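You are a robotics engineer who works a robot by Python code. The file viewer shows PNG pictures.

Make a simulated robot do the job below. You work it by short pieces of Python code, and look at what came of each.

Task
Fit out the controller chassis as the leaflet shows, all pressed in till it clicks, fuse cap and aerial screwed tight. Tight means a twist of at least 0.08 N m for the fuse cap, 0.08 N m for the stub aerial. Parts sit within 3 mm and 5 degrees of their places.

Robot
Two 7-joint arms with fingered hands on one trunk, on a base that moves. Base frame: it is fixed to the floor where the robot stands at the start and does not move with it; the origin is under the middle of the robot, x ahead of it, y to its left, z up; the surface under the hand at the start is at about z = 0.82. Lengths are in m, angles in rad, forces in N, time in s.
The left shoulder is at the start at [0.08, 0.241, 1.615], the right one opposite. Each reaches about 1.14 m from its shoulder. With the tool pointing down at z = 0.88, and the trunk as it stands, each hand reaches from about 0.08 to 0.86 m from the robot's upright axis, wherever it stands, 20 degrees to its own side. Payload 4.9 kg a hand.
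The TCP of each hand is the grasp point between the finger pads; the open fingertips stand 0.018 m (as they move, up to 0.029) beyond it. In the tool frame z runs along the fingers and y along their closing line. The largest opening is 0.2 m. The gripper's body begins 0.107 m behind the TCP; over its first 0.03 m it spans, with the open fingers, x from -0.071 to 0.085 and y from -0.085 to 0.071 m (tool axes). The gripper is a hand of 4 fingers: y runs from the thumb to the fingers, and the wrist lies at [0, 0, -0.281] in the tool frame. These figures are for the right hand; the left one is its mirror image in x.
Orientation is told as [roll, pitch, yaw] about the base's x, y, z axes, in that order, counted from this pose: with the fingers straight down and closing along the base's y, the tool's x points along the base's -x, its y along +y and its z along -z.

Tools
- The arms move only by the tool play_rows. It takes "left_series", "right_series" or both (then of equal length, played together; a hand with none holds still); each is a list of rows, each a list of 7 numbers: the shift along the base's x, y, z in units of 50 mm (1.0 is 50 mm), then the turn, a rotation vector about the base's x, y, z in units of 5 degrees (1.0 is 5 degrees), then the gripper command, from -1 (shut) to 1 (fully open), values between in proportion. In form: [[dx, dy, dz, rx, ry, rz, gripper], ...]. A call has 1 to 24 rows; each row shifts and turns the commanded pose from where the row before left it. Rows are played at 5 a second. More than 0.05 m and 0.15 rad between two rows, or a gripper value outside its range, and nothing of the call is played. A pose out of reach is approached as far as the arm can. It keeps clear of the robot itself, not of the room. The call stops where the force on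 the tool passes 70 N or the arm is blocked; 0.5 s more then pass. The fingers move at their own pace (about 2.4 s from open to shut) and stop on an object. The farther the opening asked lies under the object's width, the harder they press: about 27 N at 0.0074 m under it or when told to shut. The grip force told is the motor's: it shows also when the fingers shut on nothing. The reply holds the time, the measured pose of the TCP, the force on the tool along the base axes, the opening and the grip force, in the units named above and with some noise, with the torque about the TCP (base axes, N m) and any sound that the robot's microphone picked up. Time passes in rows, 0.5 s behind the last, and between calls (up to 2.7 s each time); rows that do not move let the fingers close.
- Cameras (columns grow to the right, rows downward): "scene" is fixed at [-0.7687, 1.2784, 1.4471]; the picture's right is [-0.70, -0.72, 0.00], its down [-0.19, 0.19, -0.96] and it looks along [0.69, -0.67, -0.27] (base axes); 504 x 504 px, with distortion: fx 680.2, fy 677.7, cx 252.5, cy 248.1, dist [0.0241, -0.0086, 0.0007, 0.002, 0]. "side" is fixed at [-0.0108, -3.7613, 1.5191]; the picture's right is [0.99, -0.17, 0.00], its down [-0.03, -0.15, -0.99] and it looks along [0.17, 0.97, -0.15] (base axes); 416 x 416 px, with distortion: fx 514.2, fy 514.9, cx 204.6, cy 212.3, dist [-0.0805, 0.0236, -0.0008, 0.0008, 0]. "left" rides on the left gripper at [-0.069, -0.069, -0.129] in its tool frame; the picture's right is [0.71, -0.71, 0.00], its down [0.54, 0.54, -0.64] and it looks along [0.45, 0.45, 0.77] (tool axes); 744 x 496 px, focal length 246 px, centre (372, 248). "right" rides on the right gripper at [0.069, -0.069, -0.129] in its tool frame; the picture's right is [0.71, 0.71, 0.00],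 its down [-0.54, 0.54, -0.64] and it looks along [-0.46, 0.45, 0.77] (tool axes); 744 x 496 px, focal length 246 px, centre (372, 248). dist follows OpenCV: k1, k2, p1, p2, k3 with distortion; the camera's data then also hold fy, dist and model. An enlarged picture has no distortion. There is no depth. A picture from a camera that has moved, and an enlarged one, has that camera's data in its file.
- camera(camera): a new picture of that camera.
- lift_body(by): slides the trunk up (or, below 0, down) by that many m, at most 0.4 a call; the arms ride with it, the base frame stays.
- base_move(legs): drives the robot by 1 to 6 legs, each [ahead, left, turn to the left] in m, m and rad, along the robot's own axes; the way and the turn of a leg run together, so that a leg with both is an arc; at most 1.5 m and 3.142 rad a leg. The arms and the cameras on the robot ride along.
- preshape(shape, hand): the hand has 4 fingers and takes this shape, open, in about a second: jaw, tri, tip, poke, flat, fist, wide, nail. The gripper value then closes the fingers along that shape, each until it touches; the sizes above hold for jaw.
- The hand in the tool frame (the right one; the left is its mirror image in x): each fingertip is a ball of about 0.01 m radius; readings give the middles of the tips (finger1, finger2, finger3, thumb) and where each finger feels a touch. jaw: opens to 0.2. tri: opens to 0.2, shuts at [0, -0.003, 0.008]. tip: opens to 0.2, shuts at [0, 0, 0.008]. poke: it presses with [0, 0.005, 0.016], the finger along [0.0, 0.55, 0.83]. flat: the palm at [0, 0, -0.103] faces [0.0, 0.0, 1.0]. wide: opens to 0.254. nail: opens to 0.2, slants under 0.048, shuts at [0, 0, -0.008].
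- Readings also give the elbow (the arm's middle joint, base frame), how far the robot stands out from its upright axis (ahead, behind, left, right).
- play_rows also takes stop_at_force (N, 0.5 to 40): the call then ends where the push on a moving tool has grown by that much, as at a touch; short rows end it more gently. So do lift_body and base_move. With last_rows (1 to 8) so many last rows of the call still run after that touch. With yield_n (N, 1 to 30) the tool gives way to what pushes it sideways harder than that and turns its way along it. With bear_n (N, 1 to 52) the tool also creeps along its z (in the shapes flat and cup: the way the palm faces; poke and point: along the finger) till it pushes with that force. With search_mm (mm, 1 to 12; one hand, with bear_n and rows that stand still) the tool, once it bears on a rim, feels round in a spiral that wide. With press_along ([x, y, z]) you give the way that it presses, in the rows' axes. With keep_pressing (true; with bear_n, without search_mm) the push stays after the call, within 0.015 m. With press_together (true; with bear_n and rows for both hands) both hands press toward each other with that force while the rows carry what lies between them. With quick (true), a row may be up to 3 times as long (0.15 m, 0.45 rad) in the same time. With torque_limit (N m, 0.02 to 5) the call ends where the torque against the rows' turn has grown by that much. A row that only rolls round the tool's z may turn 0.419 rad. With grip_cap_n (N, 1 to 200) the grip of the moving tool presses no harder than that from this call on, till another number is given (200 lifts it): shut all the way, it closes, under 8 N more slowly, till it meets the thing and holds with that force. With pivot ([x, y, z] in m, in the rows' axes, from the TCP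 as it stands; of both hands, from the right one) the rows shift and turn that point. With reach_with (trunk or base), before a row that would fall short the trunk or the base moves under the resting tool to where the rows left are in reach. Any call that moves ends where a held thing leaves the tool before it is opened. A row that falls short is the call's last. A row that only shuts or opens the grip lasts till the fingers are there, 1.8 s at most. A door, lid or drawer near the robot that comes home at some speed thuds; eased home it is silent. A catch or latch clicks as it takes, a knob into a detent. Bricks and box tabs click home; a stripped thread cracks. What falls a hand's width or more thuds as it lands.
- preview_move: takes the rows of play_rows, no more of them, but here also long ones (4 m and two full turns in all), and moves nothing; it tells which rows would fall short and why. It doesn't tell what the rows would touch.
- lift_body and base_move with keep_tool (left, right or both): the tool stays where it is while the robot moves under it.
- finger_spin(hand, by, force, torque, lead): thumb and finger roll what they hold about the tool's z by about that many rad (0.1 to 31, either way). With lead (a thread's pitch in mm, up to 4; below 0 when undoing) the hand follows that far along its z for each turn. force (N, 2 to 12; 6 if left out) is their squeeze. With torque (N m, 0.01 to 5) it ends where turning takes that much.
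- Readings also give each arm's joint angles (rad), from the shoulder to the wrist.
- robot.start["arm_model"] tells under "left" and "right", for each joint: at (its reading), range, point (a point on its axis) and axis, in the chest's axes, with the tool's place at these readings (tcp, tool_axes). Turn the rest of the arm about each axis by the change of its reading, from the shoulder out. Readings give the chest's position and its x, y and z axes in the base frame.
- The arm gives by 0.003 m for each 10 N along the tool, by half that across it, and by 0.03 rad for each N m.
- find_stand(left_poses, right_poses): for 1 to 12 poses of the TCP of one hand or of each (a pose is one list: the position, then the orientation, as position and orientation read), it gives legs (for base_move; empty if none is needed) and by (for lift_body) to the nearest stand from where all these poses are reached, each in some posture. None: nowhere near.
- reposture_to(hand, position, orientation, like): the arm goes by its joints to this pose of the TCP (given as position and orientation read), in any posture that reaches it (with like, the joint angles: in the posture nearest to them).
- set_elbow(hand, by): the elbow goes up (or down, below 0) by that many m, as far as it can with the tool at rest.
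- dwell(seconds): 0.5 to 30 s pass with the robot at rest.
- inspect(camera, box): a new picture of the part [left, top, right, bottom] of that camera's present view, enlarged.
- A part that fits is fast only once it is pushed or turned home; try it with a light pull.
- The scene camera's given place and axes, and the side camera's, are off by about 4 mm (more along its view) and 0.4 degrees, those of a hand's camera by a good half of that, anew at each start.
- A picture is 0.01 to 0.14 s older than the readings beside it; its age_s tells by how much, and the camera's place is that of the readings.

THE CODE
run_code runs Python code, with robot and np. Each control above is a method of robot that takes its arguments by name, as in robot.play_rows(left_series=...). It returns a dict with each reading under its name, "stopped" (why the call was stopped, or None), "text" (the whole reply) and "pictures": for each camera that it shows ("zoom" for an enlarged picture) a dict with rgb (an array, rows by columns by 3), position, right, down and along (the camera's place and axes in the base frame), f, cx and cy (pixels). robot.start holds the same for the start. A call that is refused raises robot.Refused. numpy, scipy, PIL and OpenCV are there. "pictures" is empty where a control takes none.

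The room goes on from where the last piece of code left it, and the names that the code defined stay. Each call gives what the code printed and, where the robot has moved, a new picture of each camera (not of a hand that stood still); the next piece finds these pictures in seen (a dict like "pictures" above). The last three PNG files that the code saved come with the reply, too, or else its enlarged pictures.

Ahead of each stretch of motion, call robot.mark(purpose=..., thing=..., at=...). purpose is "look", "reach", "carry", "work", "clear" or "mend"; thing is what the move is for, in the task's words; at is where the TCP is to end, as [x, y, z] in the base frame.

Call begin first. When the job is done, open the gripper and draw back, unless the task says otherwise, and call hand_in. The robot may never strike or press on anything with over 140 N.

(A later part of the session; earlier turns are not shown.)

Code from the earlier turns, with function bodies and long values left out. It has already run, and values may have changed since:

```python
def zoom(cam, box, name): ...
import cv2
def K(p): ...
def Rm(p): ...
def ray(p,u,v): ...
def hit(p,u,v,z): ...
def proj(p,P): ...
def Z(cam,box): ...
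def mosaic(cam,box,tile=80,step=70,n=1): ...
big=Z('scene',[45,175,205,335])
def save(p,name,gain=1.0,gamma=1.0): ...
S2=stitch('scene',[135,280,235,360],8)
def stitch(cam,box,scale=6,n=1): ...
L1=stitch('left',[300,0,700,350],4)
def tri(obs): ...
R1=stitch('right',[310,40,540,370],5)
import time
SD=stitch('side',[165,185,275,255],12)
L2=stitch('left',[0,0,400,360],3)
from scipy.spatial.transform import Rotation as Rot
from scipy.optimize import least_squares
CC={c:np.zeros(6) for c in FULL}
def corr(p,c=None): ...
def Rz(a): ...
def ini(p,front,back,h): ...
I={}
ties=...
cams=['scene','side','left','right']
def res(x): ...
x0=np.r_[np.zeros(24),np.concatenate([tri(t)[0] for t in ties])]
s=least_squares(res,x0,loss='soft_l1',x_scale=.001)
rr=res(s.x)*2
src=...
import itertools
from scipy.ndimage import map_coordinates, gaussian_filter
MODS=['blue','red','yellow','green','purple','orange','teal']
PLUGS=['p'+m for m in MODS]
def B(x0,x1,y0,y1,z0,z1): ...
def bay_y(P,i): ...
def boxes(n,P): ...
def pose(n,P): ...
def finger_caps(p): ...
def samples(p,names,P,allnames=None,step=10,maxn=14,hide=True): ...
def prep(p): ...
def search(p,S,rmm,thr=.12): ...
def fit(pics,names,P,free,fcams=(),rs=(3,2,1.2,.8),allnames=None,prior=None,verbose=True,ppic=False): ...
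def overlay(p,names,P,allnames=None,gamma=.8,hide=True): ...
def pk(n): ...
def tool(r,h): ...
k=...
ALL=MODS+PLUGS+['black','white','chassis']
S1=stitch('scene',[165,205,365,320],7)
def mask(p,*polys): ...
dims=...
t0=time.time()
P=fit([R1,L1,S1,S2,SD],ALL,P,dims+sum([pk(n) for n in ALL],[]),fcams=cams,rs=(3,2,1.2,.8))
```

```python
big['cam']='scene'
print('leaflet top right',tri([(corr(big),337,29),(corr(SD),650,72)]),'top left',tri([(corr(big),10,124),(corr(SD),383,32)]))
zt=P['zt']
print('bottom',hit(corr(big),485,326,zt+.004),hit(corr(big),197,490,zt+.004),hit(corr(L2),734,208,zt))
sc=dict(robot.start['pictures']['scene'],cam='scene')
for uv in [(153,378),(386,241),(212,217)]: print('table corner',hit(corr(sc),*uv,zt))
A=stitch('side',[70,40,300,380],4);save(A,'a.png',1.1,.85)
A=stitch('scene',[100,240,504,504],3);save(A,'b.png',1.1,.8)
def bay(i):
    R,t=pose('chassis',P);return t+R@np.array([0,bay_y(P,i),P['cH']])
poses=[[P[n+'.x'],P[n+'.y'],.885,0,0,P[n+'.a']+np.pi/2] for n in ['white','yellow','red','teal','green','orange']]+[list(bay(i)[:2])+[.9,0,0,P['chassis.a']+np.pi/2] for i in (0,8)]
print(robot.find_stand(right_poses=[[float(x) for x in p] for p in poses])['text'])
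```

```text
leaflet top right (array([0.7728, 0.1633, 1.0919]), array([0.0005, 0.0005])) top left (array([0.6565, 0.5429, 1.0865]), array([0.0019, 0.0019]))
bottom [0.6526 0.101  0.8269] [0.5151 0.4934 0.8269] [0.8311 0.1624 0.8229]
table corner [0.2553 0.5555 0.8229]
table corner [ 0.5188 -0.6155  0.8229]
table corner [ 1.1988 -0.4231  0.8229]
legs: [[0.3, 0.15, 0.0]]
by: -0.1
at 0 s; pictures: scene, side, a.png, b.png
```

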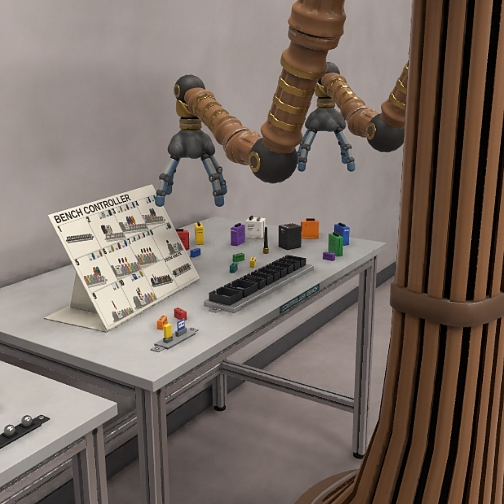

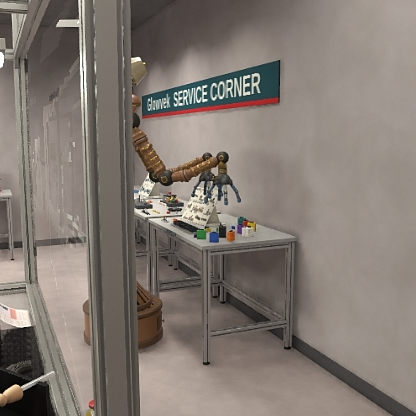

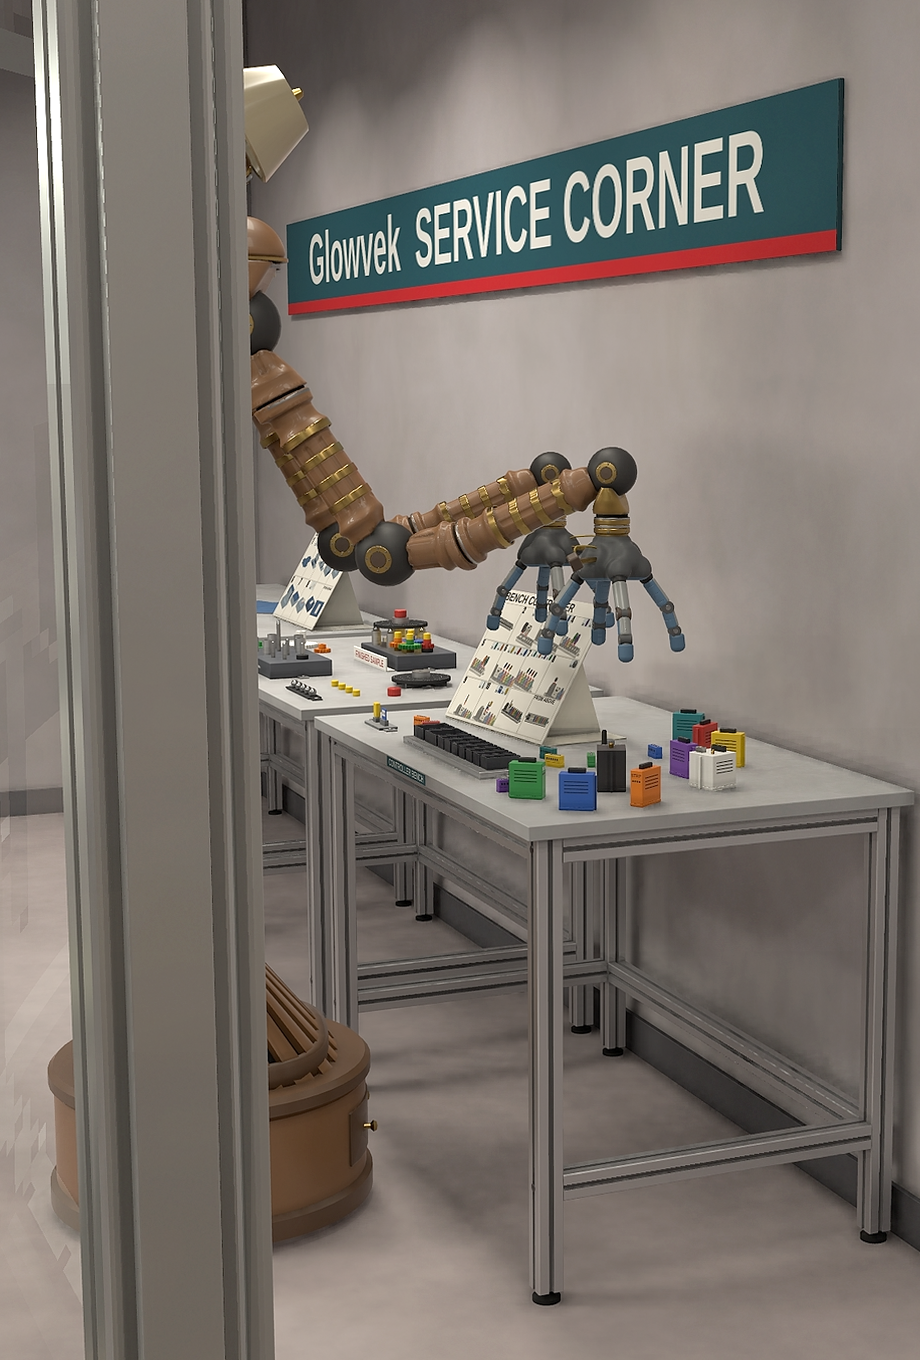

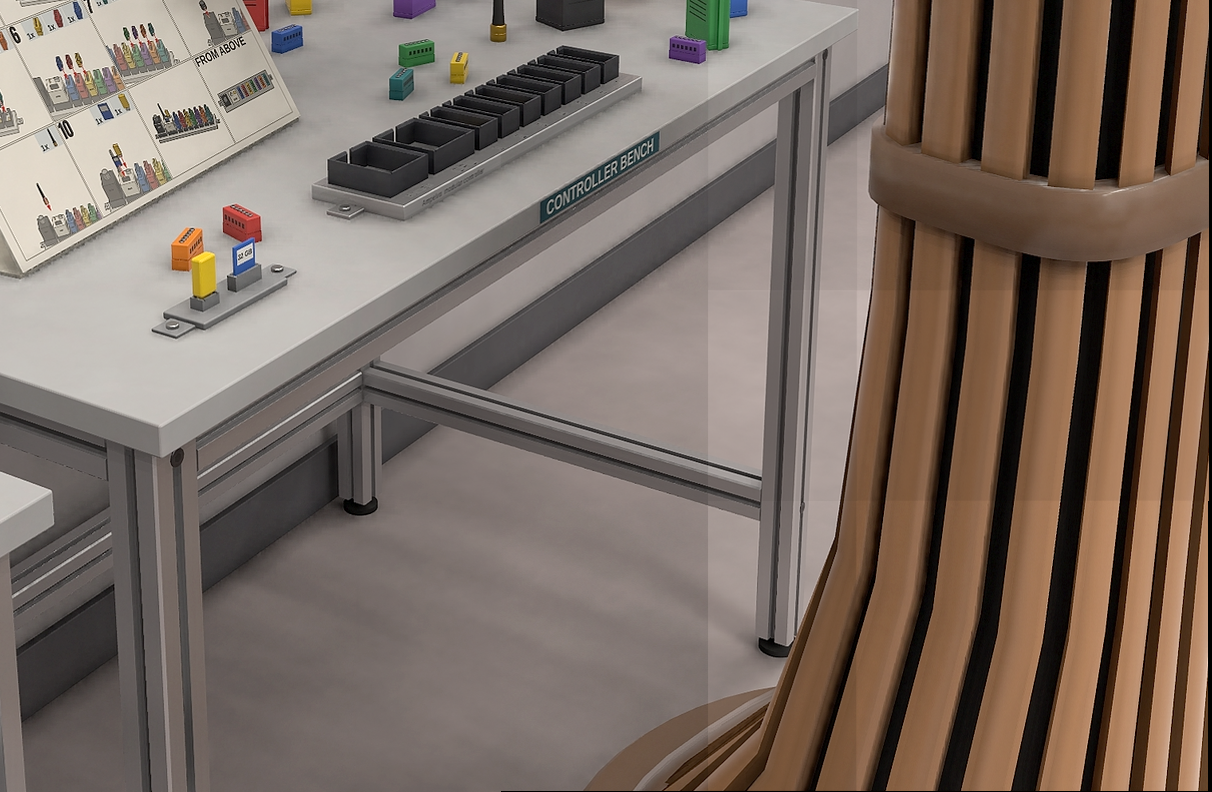

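```python
LOG=[]
def show(r,h='right',full=False):
    LOG.append({k:v for k,v in r.items() if k!='pictures'})
    global last
    last=r
    if full: print(r['text']);return
    o=np.degrees(r[h+'_orientation'])
    print('t',r['time_s'],'stop:',r['stopped'],'| pos',np.array(r[h+'_position']),'ori',o.round(2),'F',r[h+'_contact_force'],'T',r[h+'_torque'],'open',r[h+'_opening'],'grip',r[h+'_finger_force'])
    known={k for k in robot.start}
    ex={k:v for k,v in r.items() if k not in known}
    if ex: print('   extra',ex)
robot.mark(purpose='reach',thing='white CPU module',at=[0.877,-0.342,0.885])
th=np.radians(12.7)
# arc: body-frame way that ends at (0.19,0.02)
V=np.array([[np.sin(th),-(1-np.cos(th))],[1-np.cos(th),np.sin(th)]])/th
ab=np.linalg.solve(V,[0.19,0.02]);print(ab)
r=robot.base_move(legs=[[float(ab[0]),float(ab[1]),float(th)]],keep_tool='left')
show(r,full=True)
r=robot.preshape(shape='tip',hand='right')
show(r,full=True)
```

```text
[ 0.1914 -0.0011]
time_s: 1.7
left_position: [0.6691, 0.1065, 1.0664]
left_orientation: [0.006, 0.003, 0.002]
left_contact_force: [0.3, 0.6, -0.1]
left_torque: [0.01, 0.04, 0.01]
left_opening: 0.1999
left_finger_force: 0.1
left_shape: jaw
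left_fingertips: [[-0.1096, 0.0001, 0.0083], [0.0005, 0.1101, 0.0079], [0.1089, -0.0003, 0.0085], [-0.0004, -0.1102, 0.0078]]
left_joint angles: [-0.314, 0.354, 0.068, 1.663, -0.031, -2.014, 1.785]
left_elbow: [0.2812, 0.1928, 1.2118]
right_position: [0.7047, -0.4419, 1.0922]
right_orientation: [0.003, 0.0, 0.027]
right_contact_force: [-0.6, 0.4, 0.0]
right_torque: [-0.01, -0.03, 0.0]
right_opening: 0.1999
right_finger_force: 0.0
right_shape: jaw
right_fingertips: [[0.1091, 0.0002, 0.0081], [0.0002, 0.1087, 0.0075], [-0.1086, 0.0003, 0.0085], [-0.0005, -0.1105, 0.0082]]
right_joint angles: [0.175, 0.469, 0.248, 1.566, -0.122, -2.018, -2.021]
right_elbow: [0.3417, -0.2856, 1.2338]
trunk travel left (down, up): [-0.633, 0.207]
robot x, y, heading: [0.0192, 0.0018, 0.029]
stands out: [0.792, 0.3, 0.338, 0.58]
chest position: [0.029, -0.0011, 1.6146]
chest axes: [[0.9997, 0.026, -0.0048], [-0.026, 0.9997, 0.0011], [0.0048, -0.001, 1.0]]
cut short: leg 1
time_s: 2.6
left_position: [0.6688, 0.1066, 1.0669]
left_orientation: [0.006, 0.001, 0.002]
left_contact_force: [1.3, -0.1, 0.0]
left_torque: [-0.04, 0.0, 0.02]
left_opening: 0.1999
left_finger_force: 0.0
left_shape: jaw
left_fingertips: [[-0.1096, 0.0001, 0.0083], [0.0005, 0.1101, 0.0079], [0.1089, -0.0003, 0.0085], [-0.0004, -0.1102, 0.0078]]
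left_joint angles: [-0.314, 0.354, 0.068, 1.663, -0.031, -2.014, 1.785]
left_elbow: [0.2812, 0.1928, 1.2118]
right_position: [0.7035, -0.441, 1.0919]
right_orientation: [0.003, 0.0, 0.027]
right_contact_force: [-0.5, 0.2, -0.4]
right_torque: [-0.03, -0.02, -0.01]
right_opening: 0.1999
right_finger_force: 0.1
right_shape: tip
right_fingertips: [[0.1431, 0.0003, -0.0114], [0.0002, 0.1087, 0.0075], [-0.1428, 0.0002, -0.0113], [-0.0005, -0.1105, 0.0082]]
right_joint angles: [0.176, 0.469, 0.248, 1.566, -0.122, -2.018, -2.021]
right_elbow: [0.3417, -0.2856, 1.2338]
trunk travel left (down, up): [-0.633, 0.207]
robot x, y, heading: [0.0191, 0.0018, 0.029]
stands out: [0.828, 0.3, 0.338, 0.581]
chest position: [0.0281, -0.0011, 1.6149]
chest axes: [[0.9997, 0.0259, -0.0042], [-0.0259, 0.9997, 0.0011], [0.0043, -0.001, 1.0]]
at 3 s; pictures: scene, right, side
```

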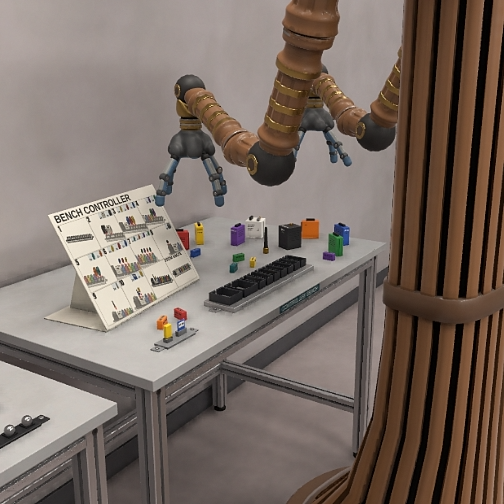

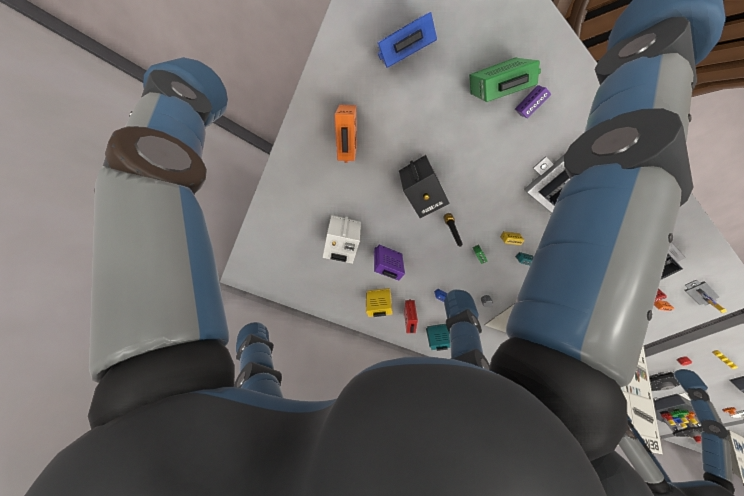

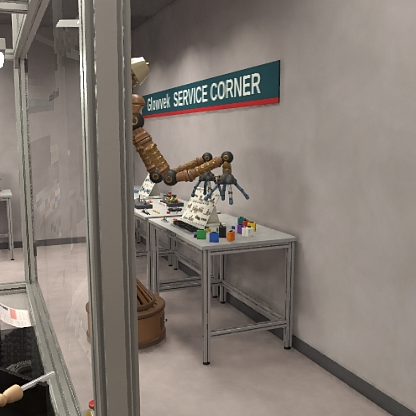

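```python
src2='''
from scipy.interpolate import interp1d
D=np.radians
CMD={};GRIP={'left':1.,'right':1.}
def Re(e): return Rot.from_euler('xyz',e)
def near(a,ref): return a+2*np.pi*np.round((ref-a)/(2*np.pi))
def sync(r,h,keep_rot=False):
    e=np.array(r[h+'_orientation'],float)
    if h in CMD:
        e[2]=near(e[2],CMD[h][5])
        if keep_rot: e=CMD[h][3:]
    CMD[h]=np.r_[r[h+'_position'],e]
def g_of(op): return float(np.clip(op/.1-1,-1,1))
def path(start,wps,step=.045,rstep=.14,rad=.04,n=None,ease=True):
    W=[np.array(start,float)]+[np.array(w,float) for w in wps]
    def dist(a,b): return max(np.linalg.norm(a[:3]-b[:3])/step,np.linalg.norm(a[3:]-b[3:])/rstep,1e-6)
    pts=[W[0]]
    for i in range(1,len(W)-1):
        a,b,c=W[i-1:i+2];rr=rad[i-1] if hasattr(rad,'__len__') else rad
        fa=min(.5,rr/max(np.linalg.norm(a[:3]-b[:3]),1e-6));fc=min(.5,rr/max(np.linalg.norm(c[:3]-b[:3]),1e-6))
        p0=b+(a-b)*fa;p2=b+(c-b)*fc
        for s in np.linspace(0,1,12): pts.append((1-s)**2*p0+2*s*(1-s)*b+s*s*p2)
    pts.append(W[-1]);pts=np.array(pts)
    s=np.r_[0,np.cumsum([dist(a,b) for a,b in zip(pts[:-1],pts[1:])])]
    if n is None: n=int(np.ceil(s[-1]))+(1 if ease and s[-1]>1.5 else 0)
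    w=np.ones(n)
    if ease and n>2: w[0]=.55;w[-1]=.45
    u=np.clip(np.cumsum(w)/w.sum()*s[-1],0,s[-1])
    return interp1d(s,pts,axis=0)(u)
def rows_of(start,pts,g):
    out=[];a=np.array(start)
    gs=g if hasattr(g,'__len__') else [g]*len(pts)
    for b,gg in zip(pts,gs):
        rv=(Re(b[3:])*Re(a[3:]).inv()).as_rotvec()
        out.append([float(x) for x in np.r_[(b[:3]-a[:3])/.05,rv/D(5),gg]]);a=b
    return out
def play(h,pts,g=None,quiet=False,**kw):
    if g is None: g=GRIP[h]
    rows=rows_of(CMD[h],pts,g)
    for i in range(0,len(rows),24):
        r=robot.play_rows(**{h+'_series':rows[i:i+24]},**kw)
        CMD[h]=np.array(pts[min(i+24,len(rows))-1]);GRIP[h]=rows[min(i+24,len(rows))-1][6]
        if r['stopped']: break
    show(r,h)
    odd=[l for l in r['text'].split('\\n') if l.split(':')[0] not in robot.start]
    if odd: print('   TEXT',odd)
    if r['stopped'] or 'bear_n' in kw or 'yield_n' in kw: sync(r,h,keep_rot=True)
    else: print('   err mm',((np.array(r[h+'_position'])-CMD[h][:3])*1000).round(1),'deg',np.degrees((Re(r[h+'_orientation'])*Re(CMD[h][3:]).inv()).as_rotvec()).round(2),'j',r[h+'_joint angles'])
    return r
def preview(h,pts,start=None):
    rows=rows_of(CMD[h] if start is None else start,pts,GRIP[h])
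    print(len(rows),'rows:',robot.preview_move(**{h+'_series':rows[:24]})['text'])
def mark(purpose,thing,at): robot.mark(purpose=purpose,thing=thing,at=[round(float(x),4) for x in at[:3]])
def snap(h,box=None,scale=3,r=None):
    r=r or last
    p=stitch(h,box or [0,0,744,400],scale);p['cam']=h;p['T']=tool(r,h);p['tips']=r[h+'_fingertips'];p['t']=r['time_s']
    return p
'''
open('lib2.py','w').write(src2);exec(src2)
sync(last,'left');sync(last,'right')
R2=snap('right',[300,0,620,360],4)
ptsL=path(CMD['left'],[[.45,.13,1.05,0,0,D(-30)],[.31,.47,1.03,0,0,D(-80)]],rad=.15)
preview('left',ptsL)
A=stitch('side',[190,140,260,215],12);save(A,'a.png',1.1,.85);A['cam']='side';SDh=A
```

```text
14 rows: every row is in reach
left fingertips at the last pose, as now bent (base frame): [[0.329, 0.363, 1.023], [0.418, 0.49, 1.023], [0.29, 0.579, 1.023], [0.201, 0.452, 1.023]]
at 3 s; pictures: scene, side, a.png
```

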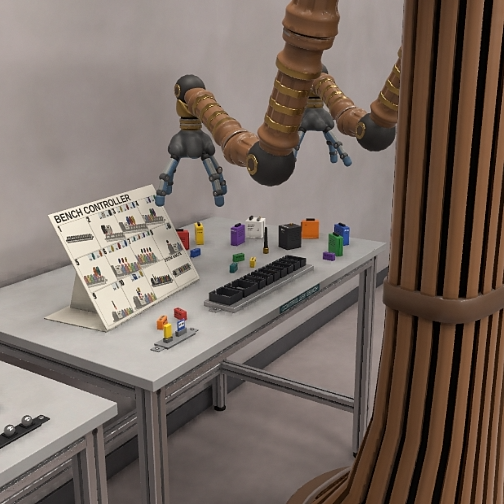

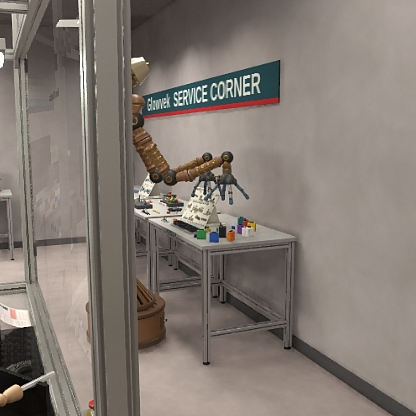

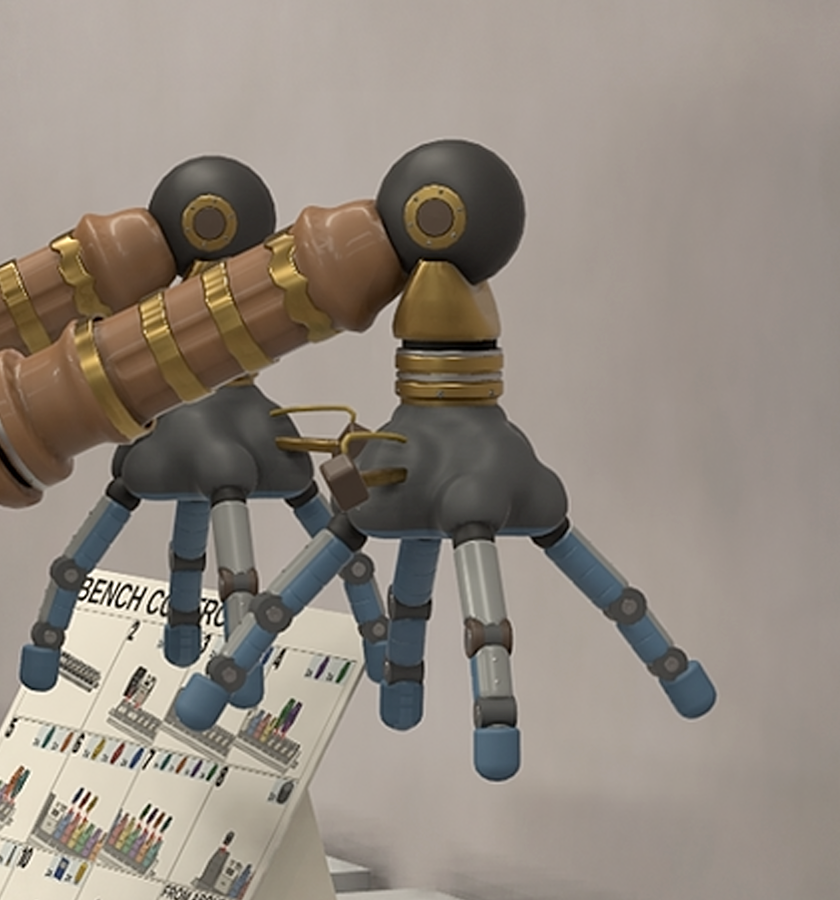

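```python
mark('clear','left hand away from the leaflet',[.31,.47,1.03])
r=play('left',ptsL,g=list(np.linspace(.85,-.4,len(ptsL))))
L3=snap('left',[0,0,744,400],3)
mark('reach','white CPU module',[0.877,-0.342,0.885])
x,y,hd=r['robot x, y, heading']
th=D(12.7)-hd
V=np.array([[np.sin(th),-(1-np.cos(th))],[1-np.cos(th),np.sin(th)]])/th
ab=np.linalg.solve(V,Rz(-hd)[:2,:2]@np.array([0.19-x,0.02-y]));print(ab,th)
r=robot.base_move(legs=[[float(ab[0]),float(ab[1]),float(th)]])
show(r,full=True)
sync(r,'left');sync(r,'right')
```

```text
t 7.9 stop: None | pos [0.3103 0.4723 1.0302] ori [ -0.34  -0.06 -80.04] F [-0.9, -0.1, -0.1] T [0.01, 0.01, 0.0] open 0.0606 grip 0.1
   extra {"left joints allow a turn about the tool's z of": [2.094, -5.411]}
   TEXT ["left joints allow a turn about the tool's z of: [2.094, -5.411]"]
   err mm [0.3 2.3 0.2] deg [-0.12  0.33 -0.04] j [-0.99, 0.606, 2.215, 2.279, -0.496, -1.854, -1.321]
[ 0.1721 -0.0033] 0.19265681500327983
time_s: 9.8
left_position: [0.3811, 0.535, 1.0319]
left_orientation: [-0.004, -0.002, -1.203]
left_contact_force: [0.4, 0.2, 0.4]
left_torque: [0.01, -0.01, -0.01]
left_opening: 0.0606
left_finger_force: 0.0
left_shape: jaw
left_fingertips: [[-0.0401, -0.0004, 0.0082], [-0.0004, 0.0401, 0.0082], [0.0397, 0.0001, 0.0081], [0.0001, -0.0397, 0.0078]]
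left_joint angles: [-0.991, 0.606, 2.217, 2.281, -0.494, -1.855, -1.321]
left_elbow: [0.409, 0.1274, 1.232]
right_position: [0.9436, -0.2844, 1.0935]
right_orientation: [0.002, 0.0, 0.219]
right_contact_force: [0.1, -0.1, -0.2]
right_torque: [0.02, 0.04, -0.02]
right_opening: 0.1995
right_finger_force: 0.0
right_shape: tip
right_fingertips: [[0.1463, 0.0003, -0.0133], [0.0002, 0.1087, 0.0075], [-0.1461, 0.0002, -0.0129], [-0.0005, -0.1105, 0.0082]]
right_joint angles: [0.176, 0.471, 0.248, 1.564, -0.122, -2.018, -2.021]
right_elbow: [0.5591, -0.2024, 1.2344]
trunk travel left (down, up): [-0.633, 0.207]
robot x, y, heading: [0.1915, 0.0181, 0.221]
stands out: [0.828, 0.3, 0.554, 0.58]
chest position: [0.1953, 0.0161, 1.6151]
chest axes: [[0.9763, 0.2163, -0.0016], [-0.2163, 0.9763, 0.0008], [0.0018, -0.0005, 1.0]]
at 10 s; pictures: scene, right, left, side, 139_zoom.png, 140_zoom.png, 141_zoom.png
```

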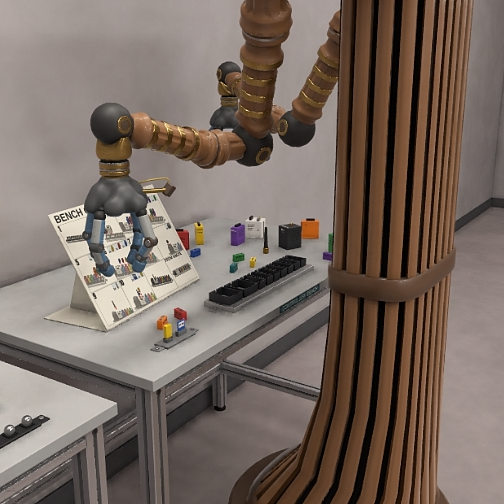

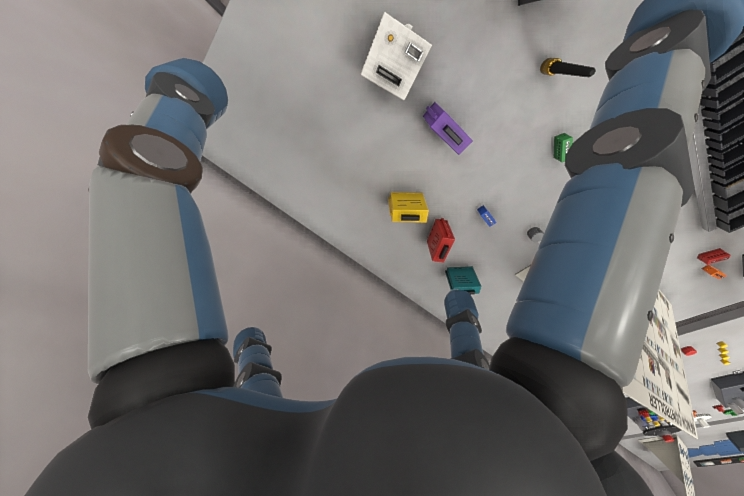

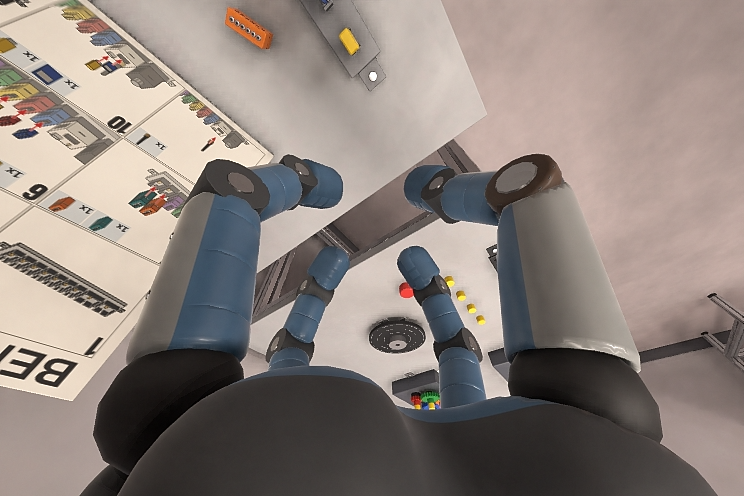

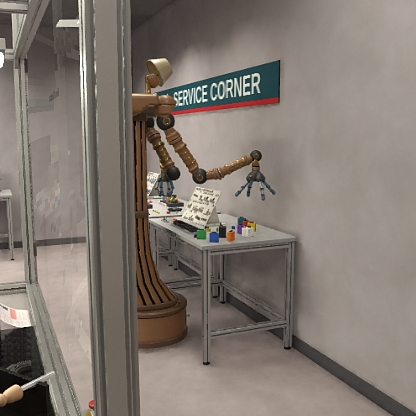

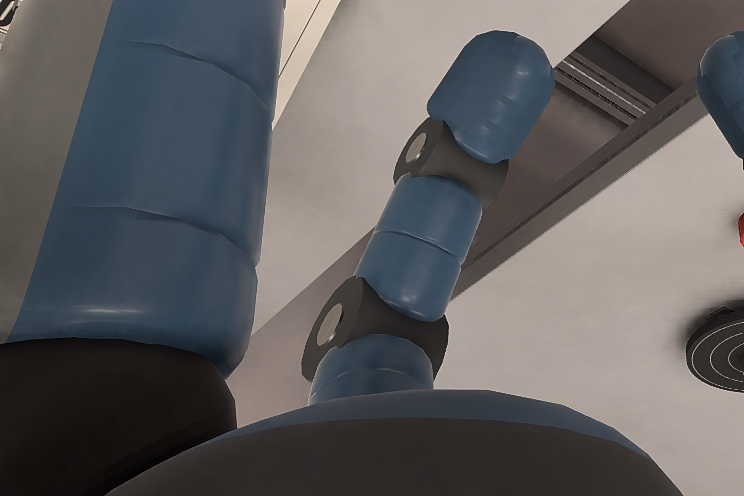

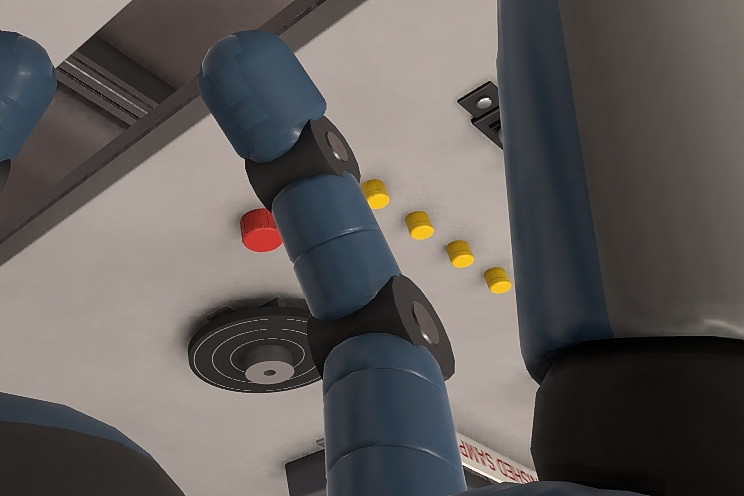

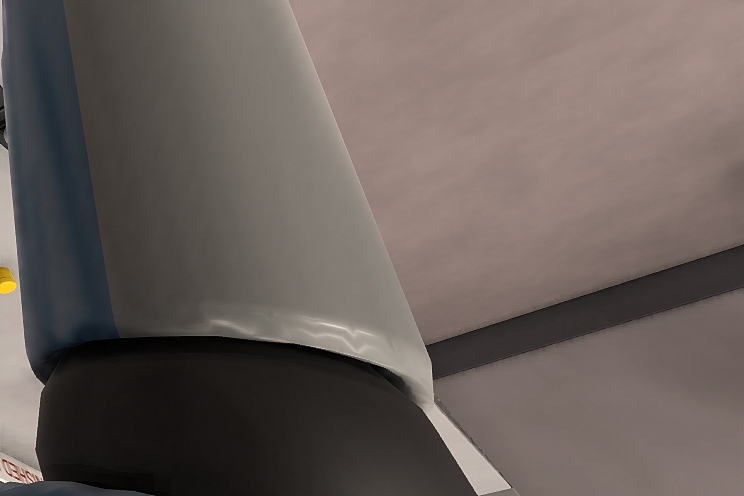

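```python
src3='''
AM=robot.start['arm_model']
def fk(h,q,r=None):
    r=r or last;m=AM[h];R=np.eye(3);t=np.zeros(3);pts=[]
    for a,p,ax,qq in zip(m['at'],m['point'],m['axis'],q):
        p=np.array(p);pts.append(R@p+t)
        Rj=Rot.from_rotvec(np.array(ax)/np.linalg.norm(ax)*(qq-a)).as_matrix()
        t=t+R@(p-Rj@p);R=R@Rj
    C=np.array(r['chest axes']).T;c=np.array(r['chest position'])
    return C@R@np.array(m['tool_axes']).T,c+C@(R@np.array(m['tcp'])+t),np.array([c+C@p for p in pts])
def ik(h,ps,q0,elbow=None,w=.02):
    Rt=Re(ps[3:]).as_matrix()@np.diag([-1.,1,-1]);rg=np.array(AM[h]['range'])
    def f(q):
        R,t,pts=fk(h,q)
        e=list(t-ps[:3])+list(.3*Rot.from_matrix(R@Rt.T).as_rotvec())
        return np.r_[e,(pts[3]-elbow)*w if elbow is not None else (q-q0)*.001]
    s=least_squares(f,np.clip(q0,rg[:,0]+.03,rg[:,1]-.03),bounds=(rg[:,0]+.02,rg[:,1]-.02))
    return s.x,np.linalg.norm(s.fun[:6])
'''
open('lib3.py','w').write(src3);exec(src3)
for h in ('left','right'):
    R,t,pts=fk(h,last[h+'_joint angles']);print(t,last[h+'_position'],pts[3],last[h+'_elbow'])
R3=snap('right',[340,0,744,310],4);L4=snap('left',[0,0,500,250],4)
qL=np.array(last['left_joint angles'])
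for tgt in ([.381,.535,1.03],[.381,.535,.98],[.38,.58,1.0]):
  for el in ([.1,.6,1.25],[.15,.45,1.2]):
    ps=np.r_[tgt,0,0,-1.2]
    q,e=ik('left',ps,np.array([1.2,.3,-.8,2.2,.3,-1.9,-.3]),np.array(el))
    print(tgt,q,round(e,4),fk('left',q)[2][3])
    tr=np.array([np.r_[fk('left',qL+(q-qL)*s)[1],fk('left',qL+(q-qL)*s)[2][3]] for s in np.linspace(0,1,5)]);print(tr.round(3))
save(overlay(R3,ALL,P),'a.png');save(L4,'b.png',1.1,.85)
```

```text
[0.3782 0.5342 1.0322] [0.3811, 0.535, 1.0319] [0.4058 0.1291 1.234 ] [0.409, 0.1274, 1.232]
[ 0.9394 -0.2865  1.0983] [0.9436, -0.2844, 1.0935] [ 0.5582 -0.2016  1.2359] [0.5591, -0.2024, 1.2344]
[0.381, 0.535, 1.03] [ 1.4244 -0.3175 -0.5028  2.2744 -0.1683 -1.9871 -0.859 ] 0.0012 [0.2426 0.1655 1.1792]
[[0.378 0.534 1.032 0.406 0.129 1.234]
 [0.376 0.726 1.162 0.385 0.282 1.2  ]
 [0.32  0.772 1.193 0.285 0.336 1.177]
 [0.296 0.692 1.107 0.21  0.274 1.166]
 [0.381 0.535 1.029 0.243 0.166 1.179]]
[0.381, 0.535, 1.03] [ 1.4558 -0.3219 -0.5267  2.2743 -0.1778 -1.9871 -0.8715] 0.0007 [0.247  0.1641 1.1799]
[[0.378 0.534 1.032 0.406 0.129 1.234]
 [0.374 0.728 1.163 0.385 0.283 1.2  ]
 [0.316 0.773 1.193 0.283 0.336 1.177]
 [0.291 0.691 1.106 0.21  0.273 1.166]
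 [0.381 0.535 1.03  0.247 0.164 1.18 ]]
[0.381, 0.535, 0.98] [-0.9819 -0.996   0.862   2.1751  0.6996 -1.4324  0.4517] 0.0001 [-0.0241  0.5411  1.349 ]
[[ 0.378  0.534  1.032  0.406  0.129  1.234]
 [ 0.47   0.69   1.123  0.299  0.242  1.175]
 [ 0.563  0.693  1.156  0.183  0.358  1.176]
 [ 0.553  0.613  1.081  0.07   0.462  1.236]
 [ 0.381  0.535  0.98  -0.024  0.541  1.349]]
[0.381, 0.535, 0.98] [-0.5025 -0.5942  0.8429  2.1751  0.4367 -1.7387 -0.0172] 0.0001 [0.0053 0.3625 1.2288]
[[0.378 0.534 1.032 0.406 0.129 1.234]
 [0.439 0.67  1.106 0.337 0.226 1.186]
 [0.487 0.702 1.134 0.24  0.303 1.168]
 [0.481 0.651 1.079 0.125 0.35  1.183]
 [0.381 0.535 0.98  0.005 0.362 1.229]]
[0.38, 0.58, 1.0] [-0.9246 -0.9393  0.9903  2.1406  0.7423 -1.5194  0.2948] 0.0001 [-0.0271  0.5209  1.3324]
[[ 0.378  0.534  1.032  0.406  0.129  1.234]
 [ 0.455  0.687  1.112  0.303  0.24   1.176]
 [ 0.531  0.708  1.145  0.187  0.35   1.175]
 [ 0.524  0.65   1.087  0.072  0.448  1.229]
 [ 0.38   0.58   1.    -0.027  0.521  1.332]]
[0.38, 0.58, 1.0] [-0.5033 -0.5031  0.9953  2.1406  0.43   -1.8279 -0.1624] 0.0001 [0.0369 0.3574 1.2122]
[[0.378 0.534 1.032 0.406 0.129 1.234]
 [0.43  0.659 1.094 0.343 0.22  1.188]
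 [0.466 0.699 1.12  0.255 0.294 1.169]
 [0.459 0.668 1.081 0.149 0.341 1.177]
 [0.38  0.58  1.    0.037 0.357 1.212]]
at 10 s; pictures: a.png, b.png
```

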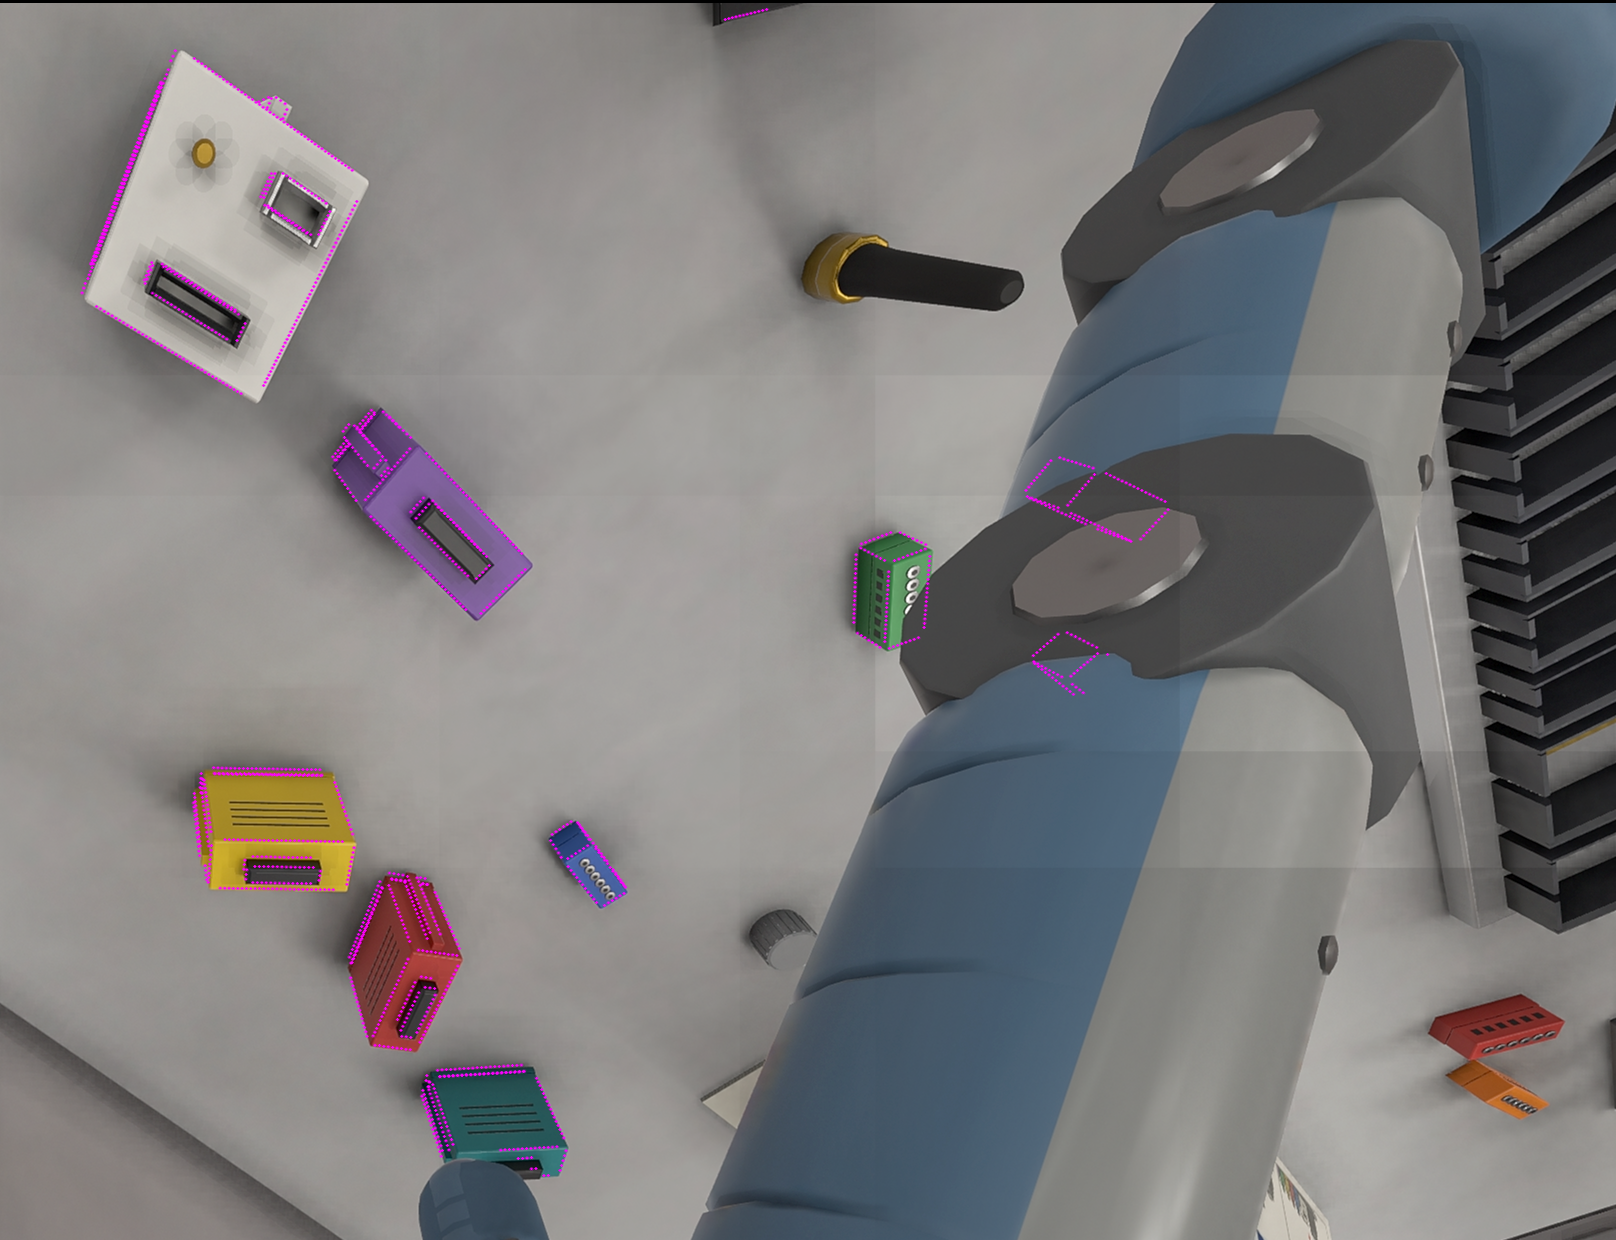

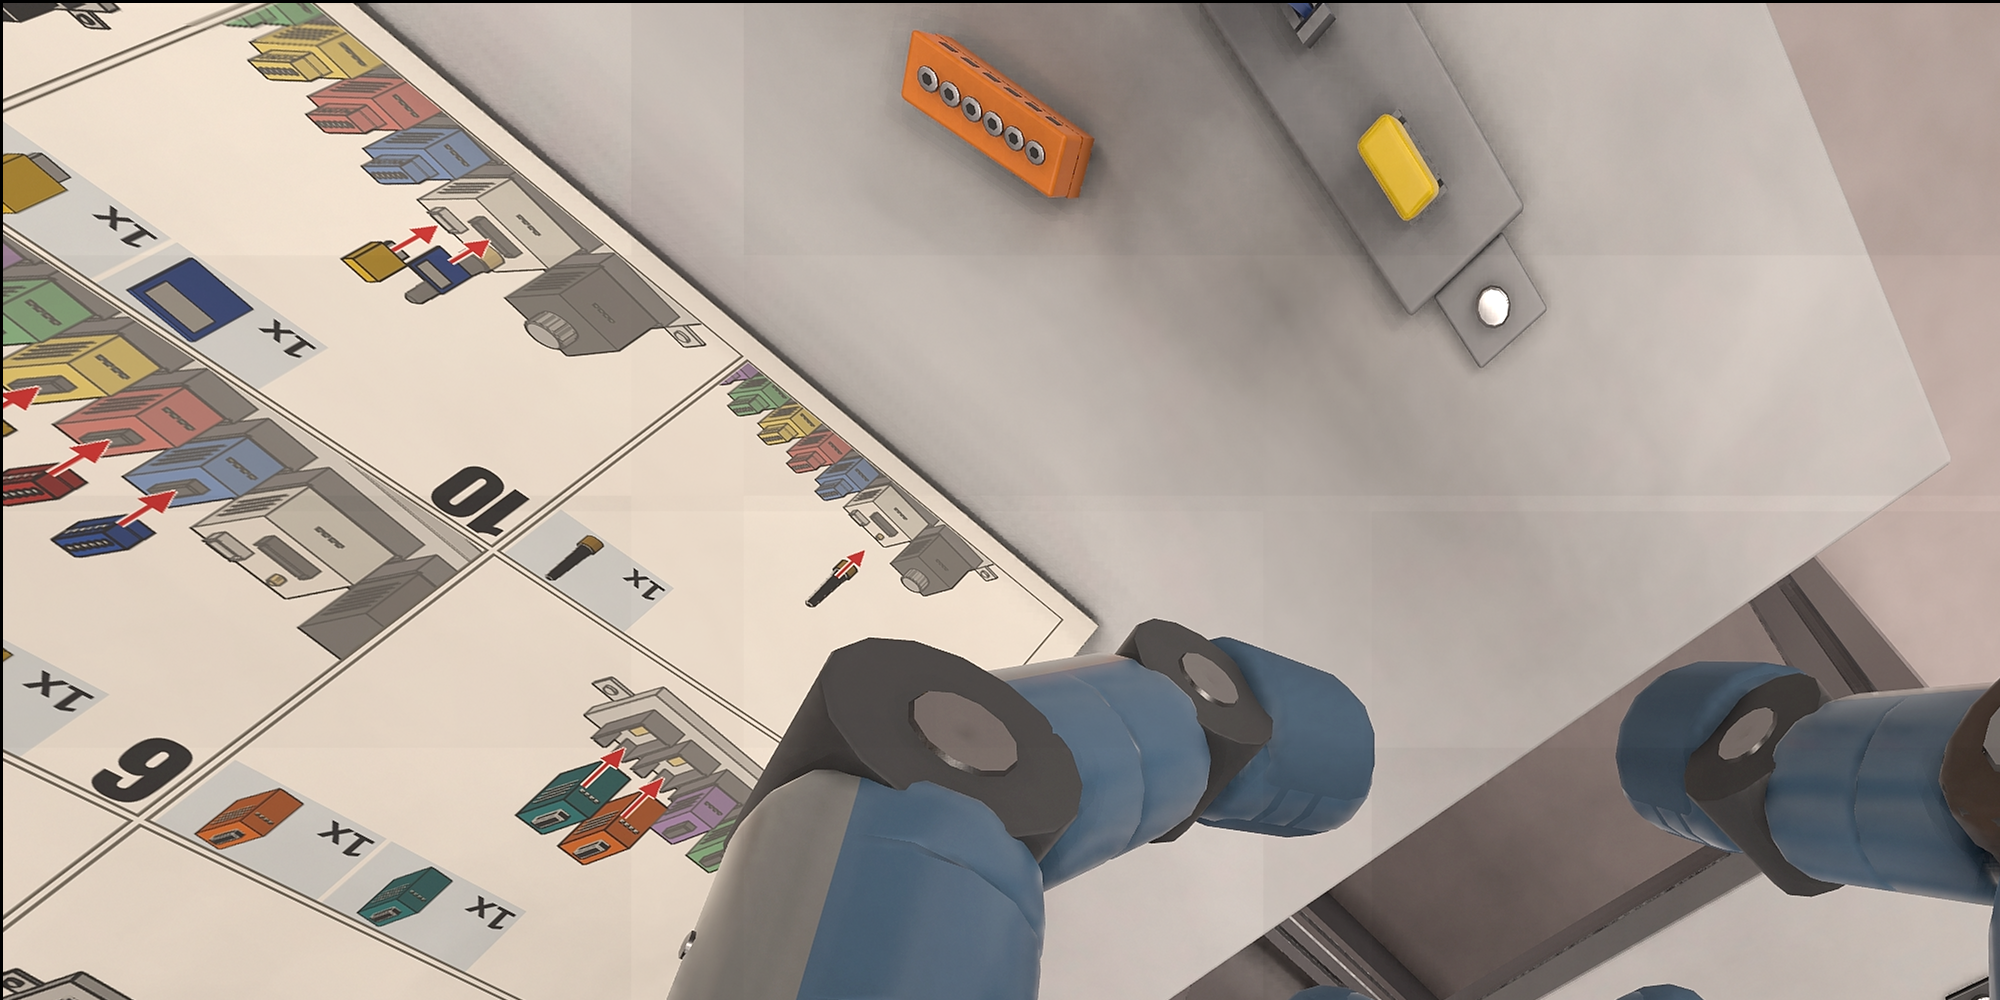

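```python
src4='''
def finger_pts(tip,b=(.048,-.112),l1=.075,l2=.045,l3=.02):
    tip=np.array(tip,float);k=np.argmax(abs(tip[:2]));d=np.zeros(3);d[k]=np.sign(tip[k]);zv=np.array([0,0,1.])
    base=d*b[0]+zv*b[1]
    if abs(tip[k])>.125:
        u=(tip-base)/np.linalg.norm(tip-base);return [tip,tip-u*l3,base+u*l1,base]
    j=tip-zv*l3;v=j-base;L=np.linalg.norm(v);u=v/L
    a=np.clip((l1**2-l2**2+L**2)/(2*L),-l1,l1);hh=np.sqrt(max(l1**2-a**2,0))
    nrm=d-u*(d@u);nrm/=np.linalg.norm(nrm)
    return [tip,j,base+u*a+nrm*hh,base]
def hand_spheres(tips,rr=(.0125,.0145,.0165)):
    out=[]
    for tip in tips:
        q=finger_pts(tip)
        for u,v,r,m in zip(q[:-1],q[1:],rr,(4,7,9)):
            for s in np.linspace(0,1,m): out.append((u+(v-u)*s,r))
    return out
def finger_caps(p):
    if 'T' not in p: return []
    R,t=p['T']
    return [(t+R@c,r) for c,r in hand_spheres(p['tips'],(.0135,.016,.018))]+[(t+R@np.array([x,y,-.14]),.04) for x,y in((.03,0),(0,-.03),(-.03,0),(0,.03))]
def drawhand(p):
    im=np.ascontiguousarray(p['rgb']);im=im.copy();q=corr(p)
    for tip in p['tips']:
        pts=np.array(finger_pts(tip))@p['T'][0].T+p['T'][1];uv=proj(q,pts)
        for a,b in zip(uv[:-1],uv[1:]):
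            cv2.line(im,tuple(int(x) for x in a),tuple(int(x) for x in b),(255,255,0),2);cv2.circle(im,tuple(int(x) for x in a),6,(255,0,0),-1)
    return im
def TR(ps): return Re(ps[3:]).as_matrix()@np.diag([-1.,1,-1]),np.array(ps[:3])
def tips_for(op): return [[.146,0,-.013],[0,op/2+.01,.008],[-.146,0,-.013],[0,-op/2-.01,.008]]
EXTRA={'aerial':(np.eye(3),np.array([.7095,-.2235,.823+.043]),np.array([.008,.008,.044])),'cap':(np.eye(3),np.array([.774,.056,.831]),np.array([.012,.012,.009]))}
a_=np.array([.6526,.101,.825]);b_=np.array([.5151,.4934,.825]);c_=np.array([.7728,.1633,1.092])
ey=(b_-a_)/np.linalg.norm(b_-a_);ez=c_-a_-ey*((c_-a_)@ey);hl=np.linalg.norm(ez);ez/=hl
EXTRA['leaflet']=(np.array([np.cross(ey,ez),ey,ez]).T,(a_+b_)/2+ez*hl/2,np.array([.005,.215,hl/2+.003]))
EXTRA['leafstand']=(Rz(np.arctan2(-ey[0],ey[1])),(a_+b_)/2+np.array([ey[1],-ey[0],0])*.11+[0,0,.06],np.array([.085,.17,.06]))
def clearance(pts,ops,skip=(),held=None):
    obs=[(n,R,t+R@c,h) for n in ALL if n not in skip for (R,t) in [pose(n,P)] for c,h in boxes(n,P)]+[(n,)+v for n,v in EXTRA.items() if n not in skip]
    obs.append(('table',np.eye(3),np.array([.8,0,P['zt']-.5]),np.array([1,1,.5])))
    best={}
    ops=ops if hasattr(ops,'__len__') else [ops]*len(pts)
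    for i,(ps,op) in enumerate(zip(pts,ops)):
        R,t=TR(ps);S=hand_spheres(tips_for(op))+[(np.array([0,0,-.14]),.07),(np.array([.069,-.069,-.135]),.025),(np.array([-.069,-.069,-.135]),.025)]+(held or [])
        C=np.array([c for c,r in S])@R.T+t;rr=np.array([r for c,r in S])
        for n,Ro,c,h in obs:
            d=(np.linalg.norm(np.maximum(abs((C-c)@Ro)-h,0),axis=1)-rr).min()
            if d<best.get(n,(9,))[0]: best[n]=(d,i)
    print('clearance mm:',[(n,round(d*1000),i) for n,(d,i) in sorted(best.items(),key=lambda x:x[1])[:5]])
'''
open('lib4.py','w').write(src4);exec(src4)
mark('clear','left elbow away from the chassis',[.38,.56,.99])
r=robot.reposture_to(hand='left',position=[.38,.56,.99],orientation=[0,0,-1.3],like=[-0.65,-0.7,0.95,2.15,0.55,-1.68,0.0])
show(r,'left');print(r['left_elbow'],r['left_joint angles']);CMD['left']=np.array([.38,.56,.99,0,0,-1.3])
sync(r,'right')
yw=near(P['white.a']-np.pi/2,D(121))
pre=np.r_[P['white.x'],P['white.y'],.945,0,0,yw]
pts=path(CMD['right'],[pre]);preview('right',pts);clearance(pts,.1)
g=pre.copy();g[2]=.878;clearance([g],.09)
save(drawhand(L3),'a.png')
```

```text
Traceback (most recent call last):
  File "code16", line 51, in <module>
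    r=robot.reposture_to(hand='left',position=[.38,.56,.99],orientation=[0,0,-1.3],like=[-0.65,-0.7,0.95,2.15,0.55,-1.68,0.0])
Refused: it found no way there; nothing moved
at 10 s; pictures: scene, side
```

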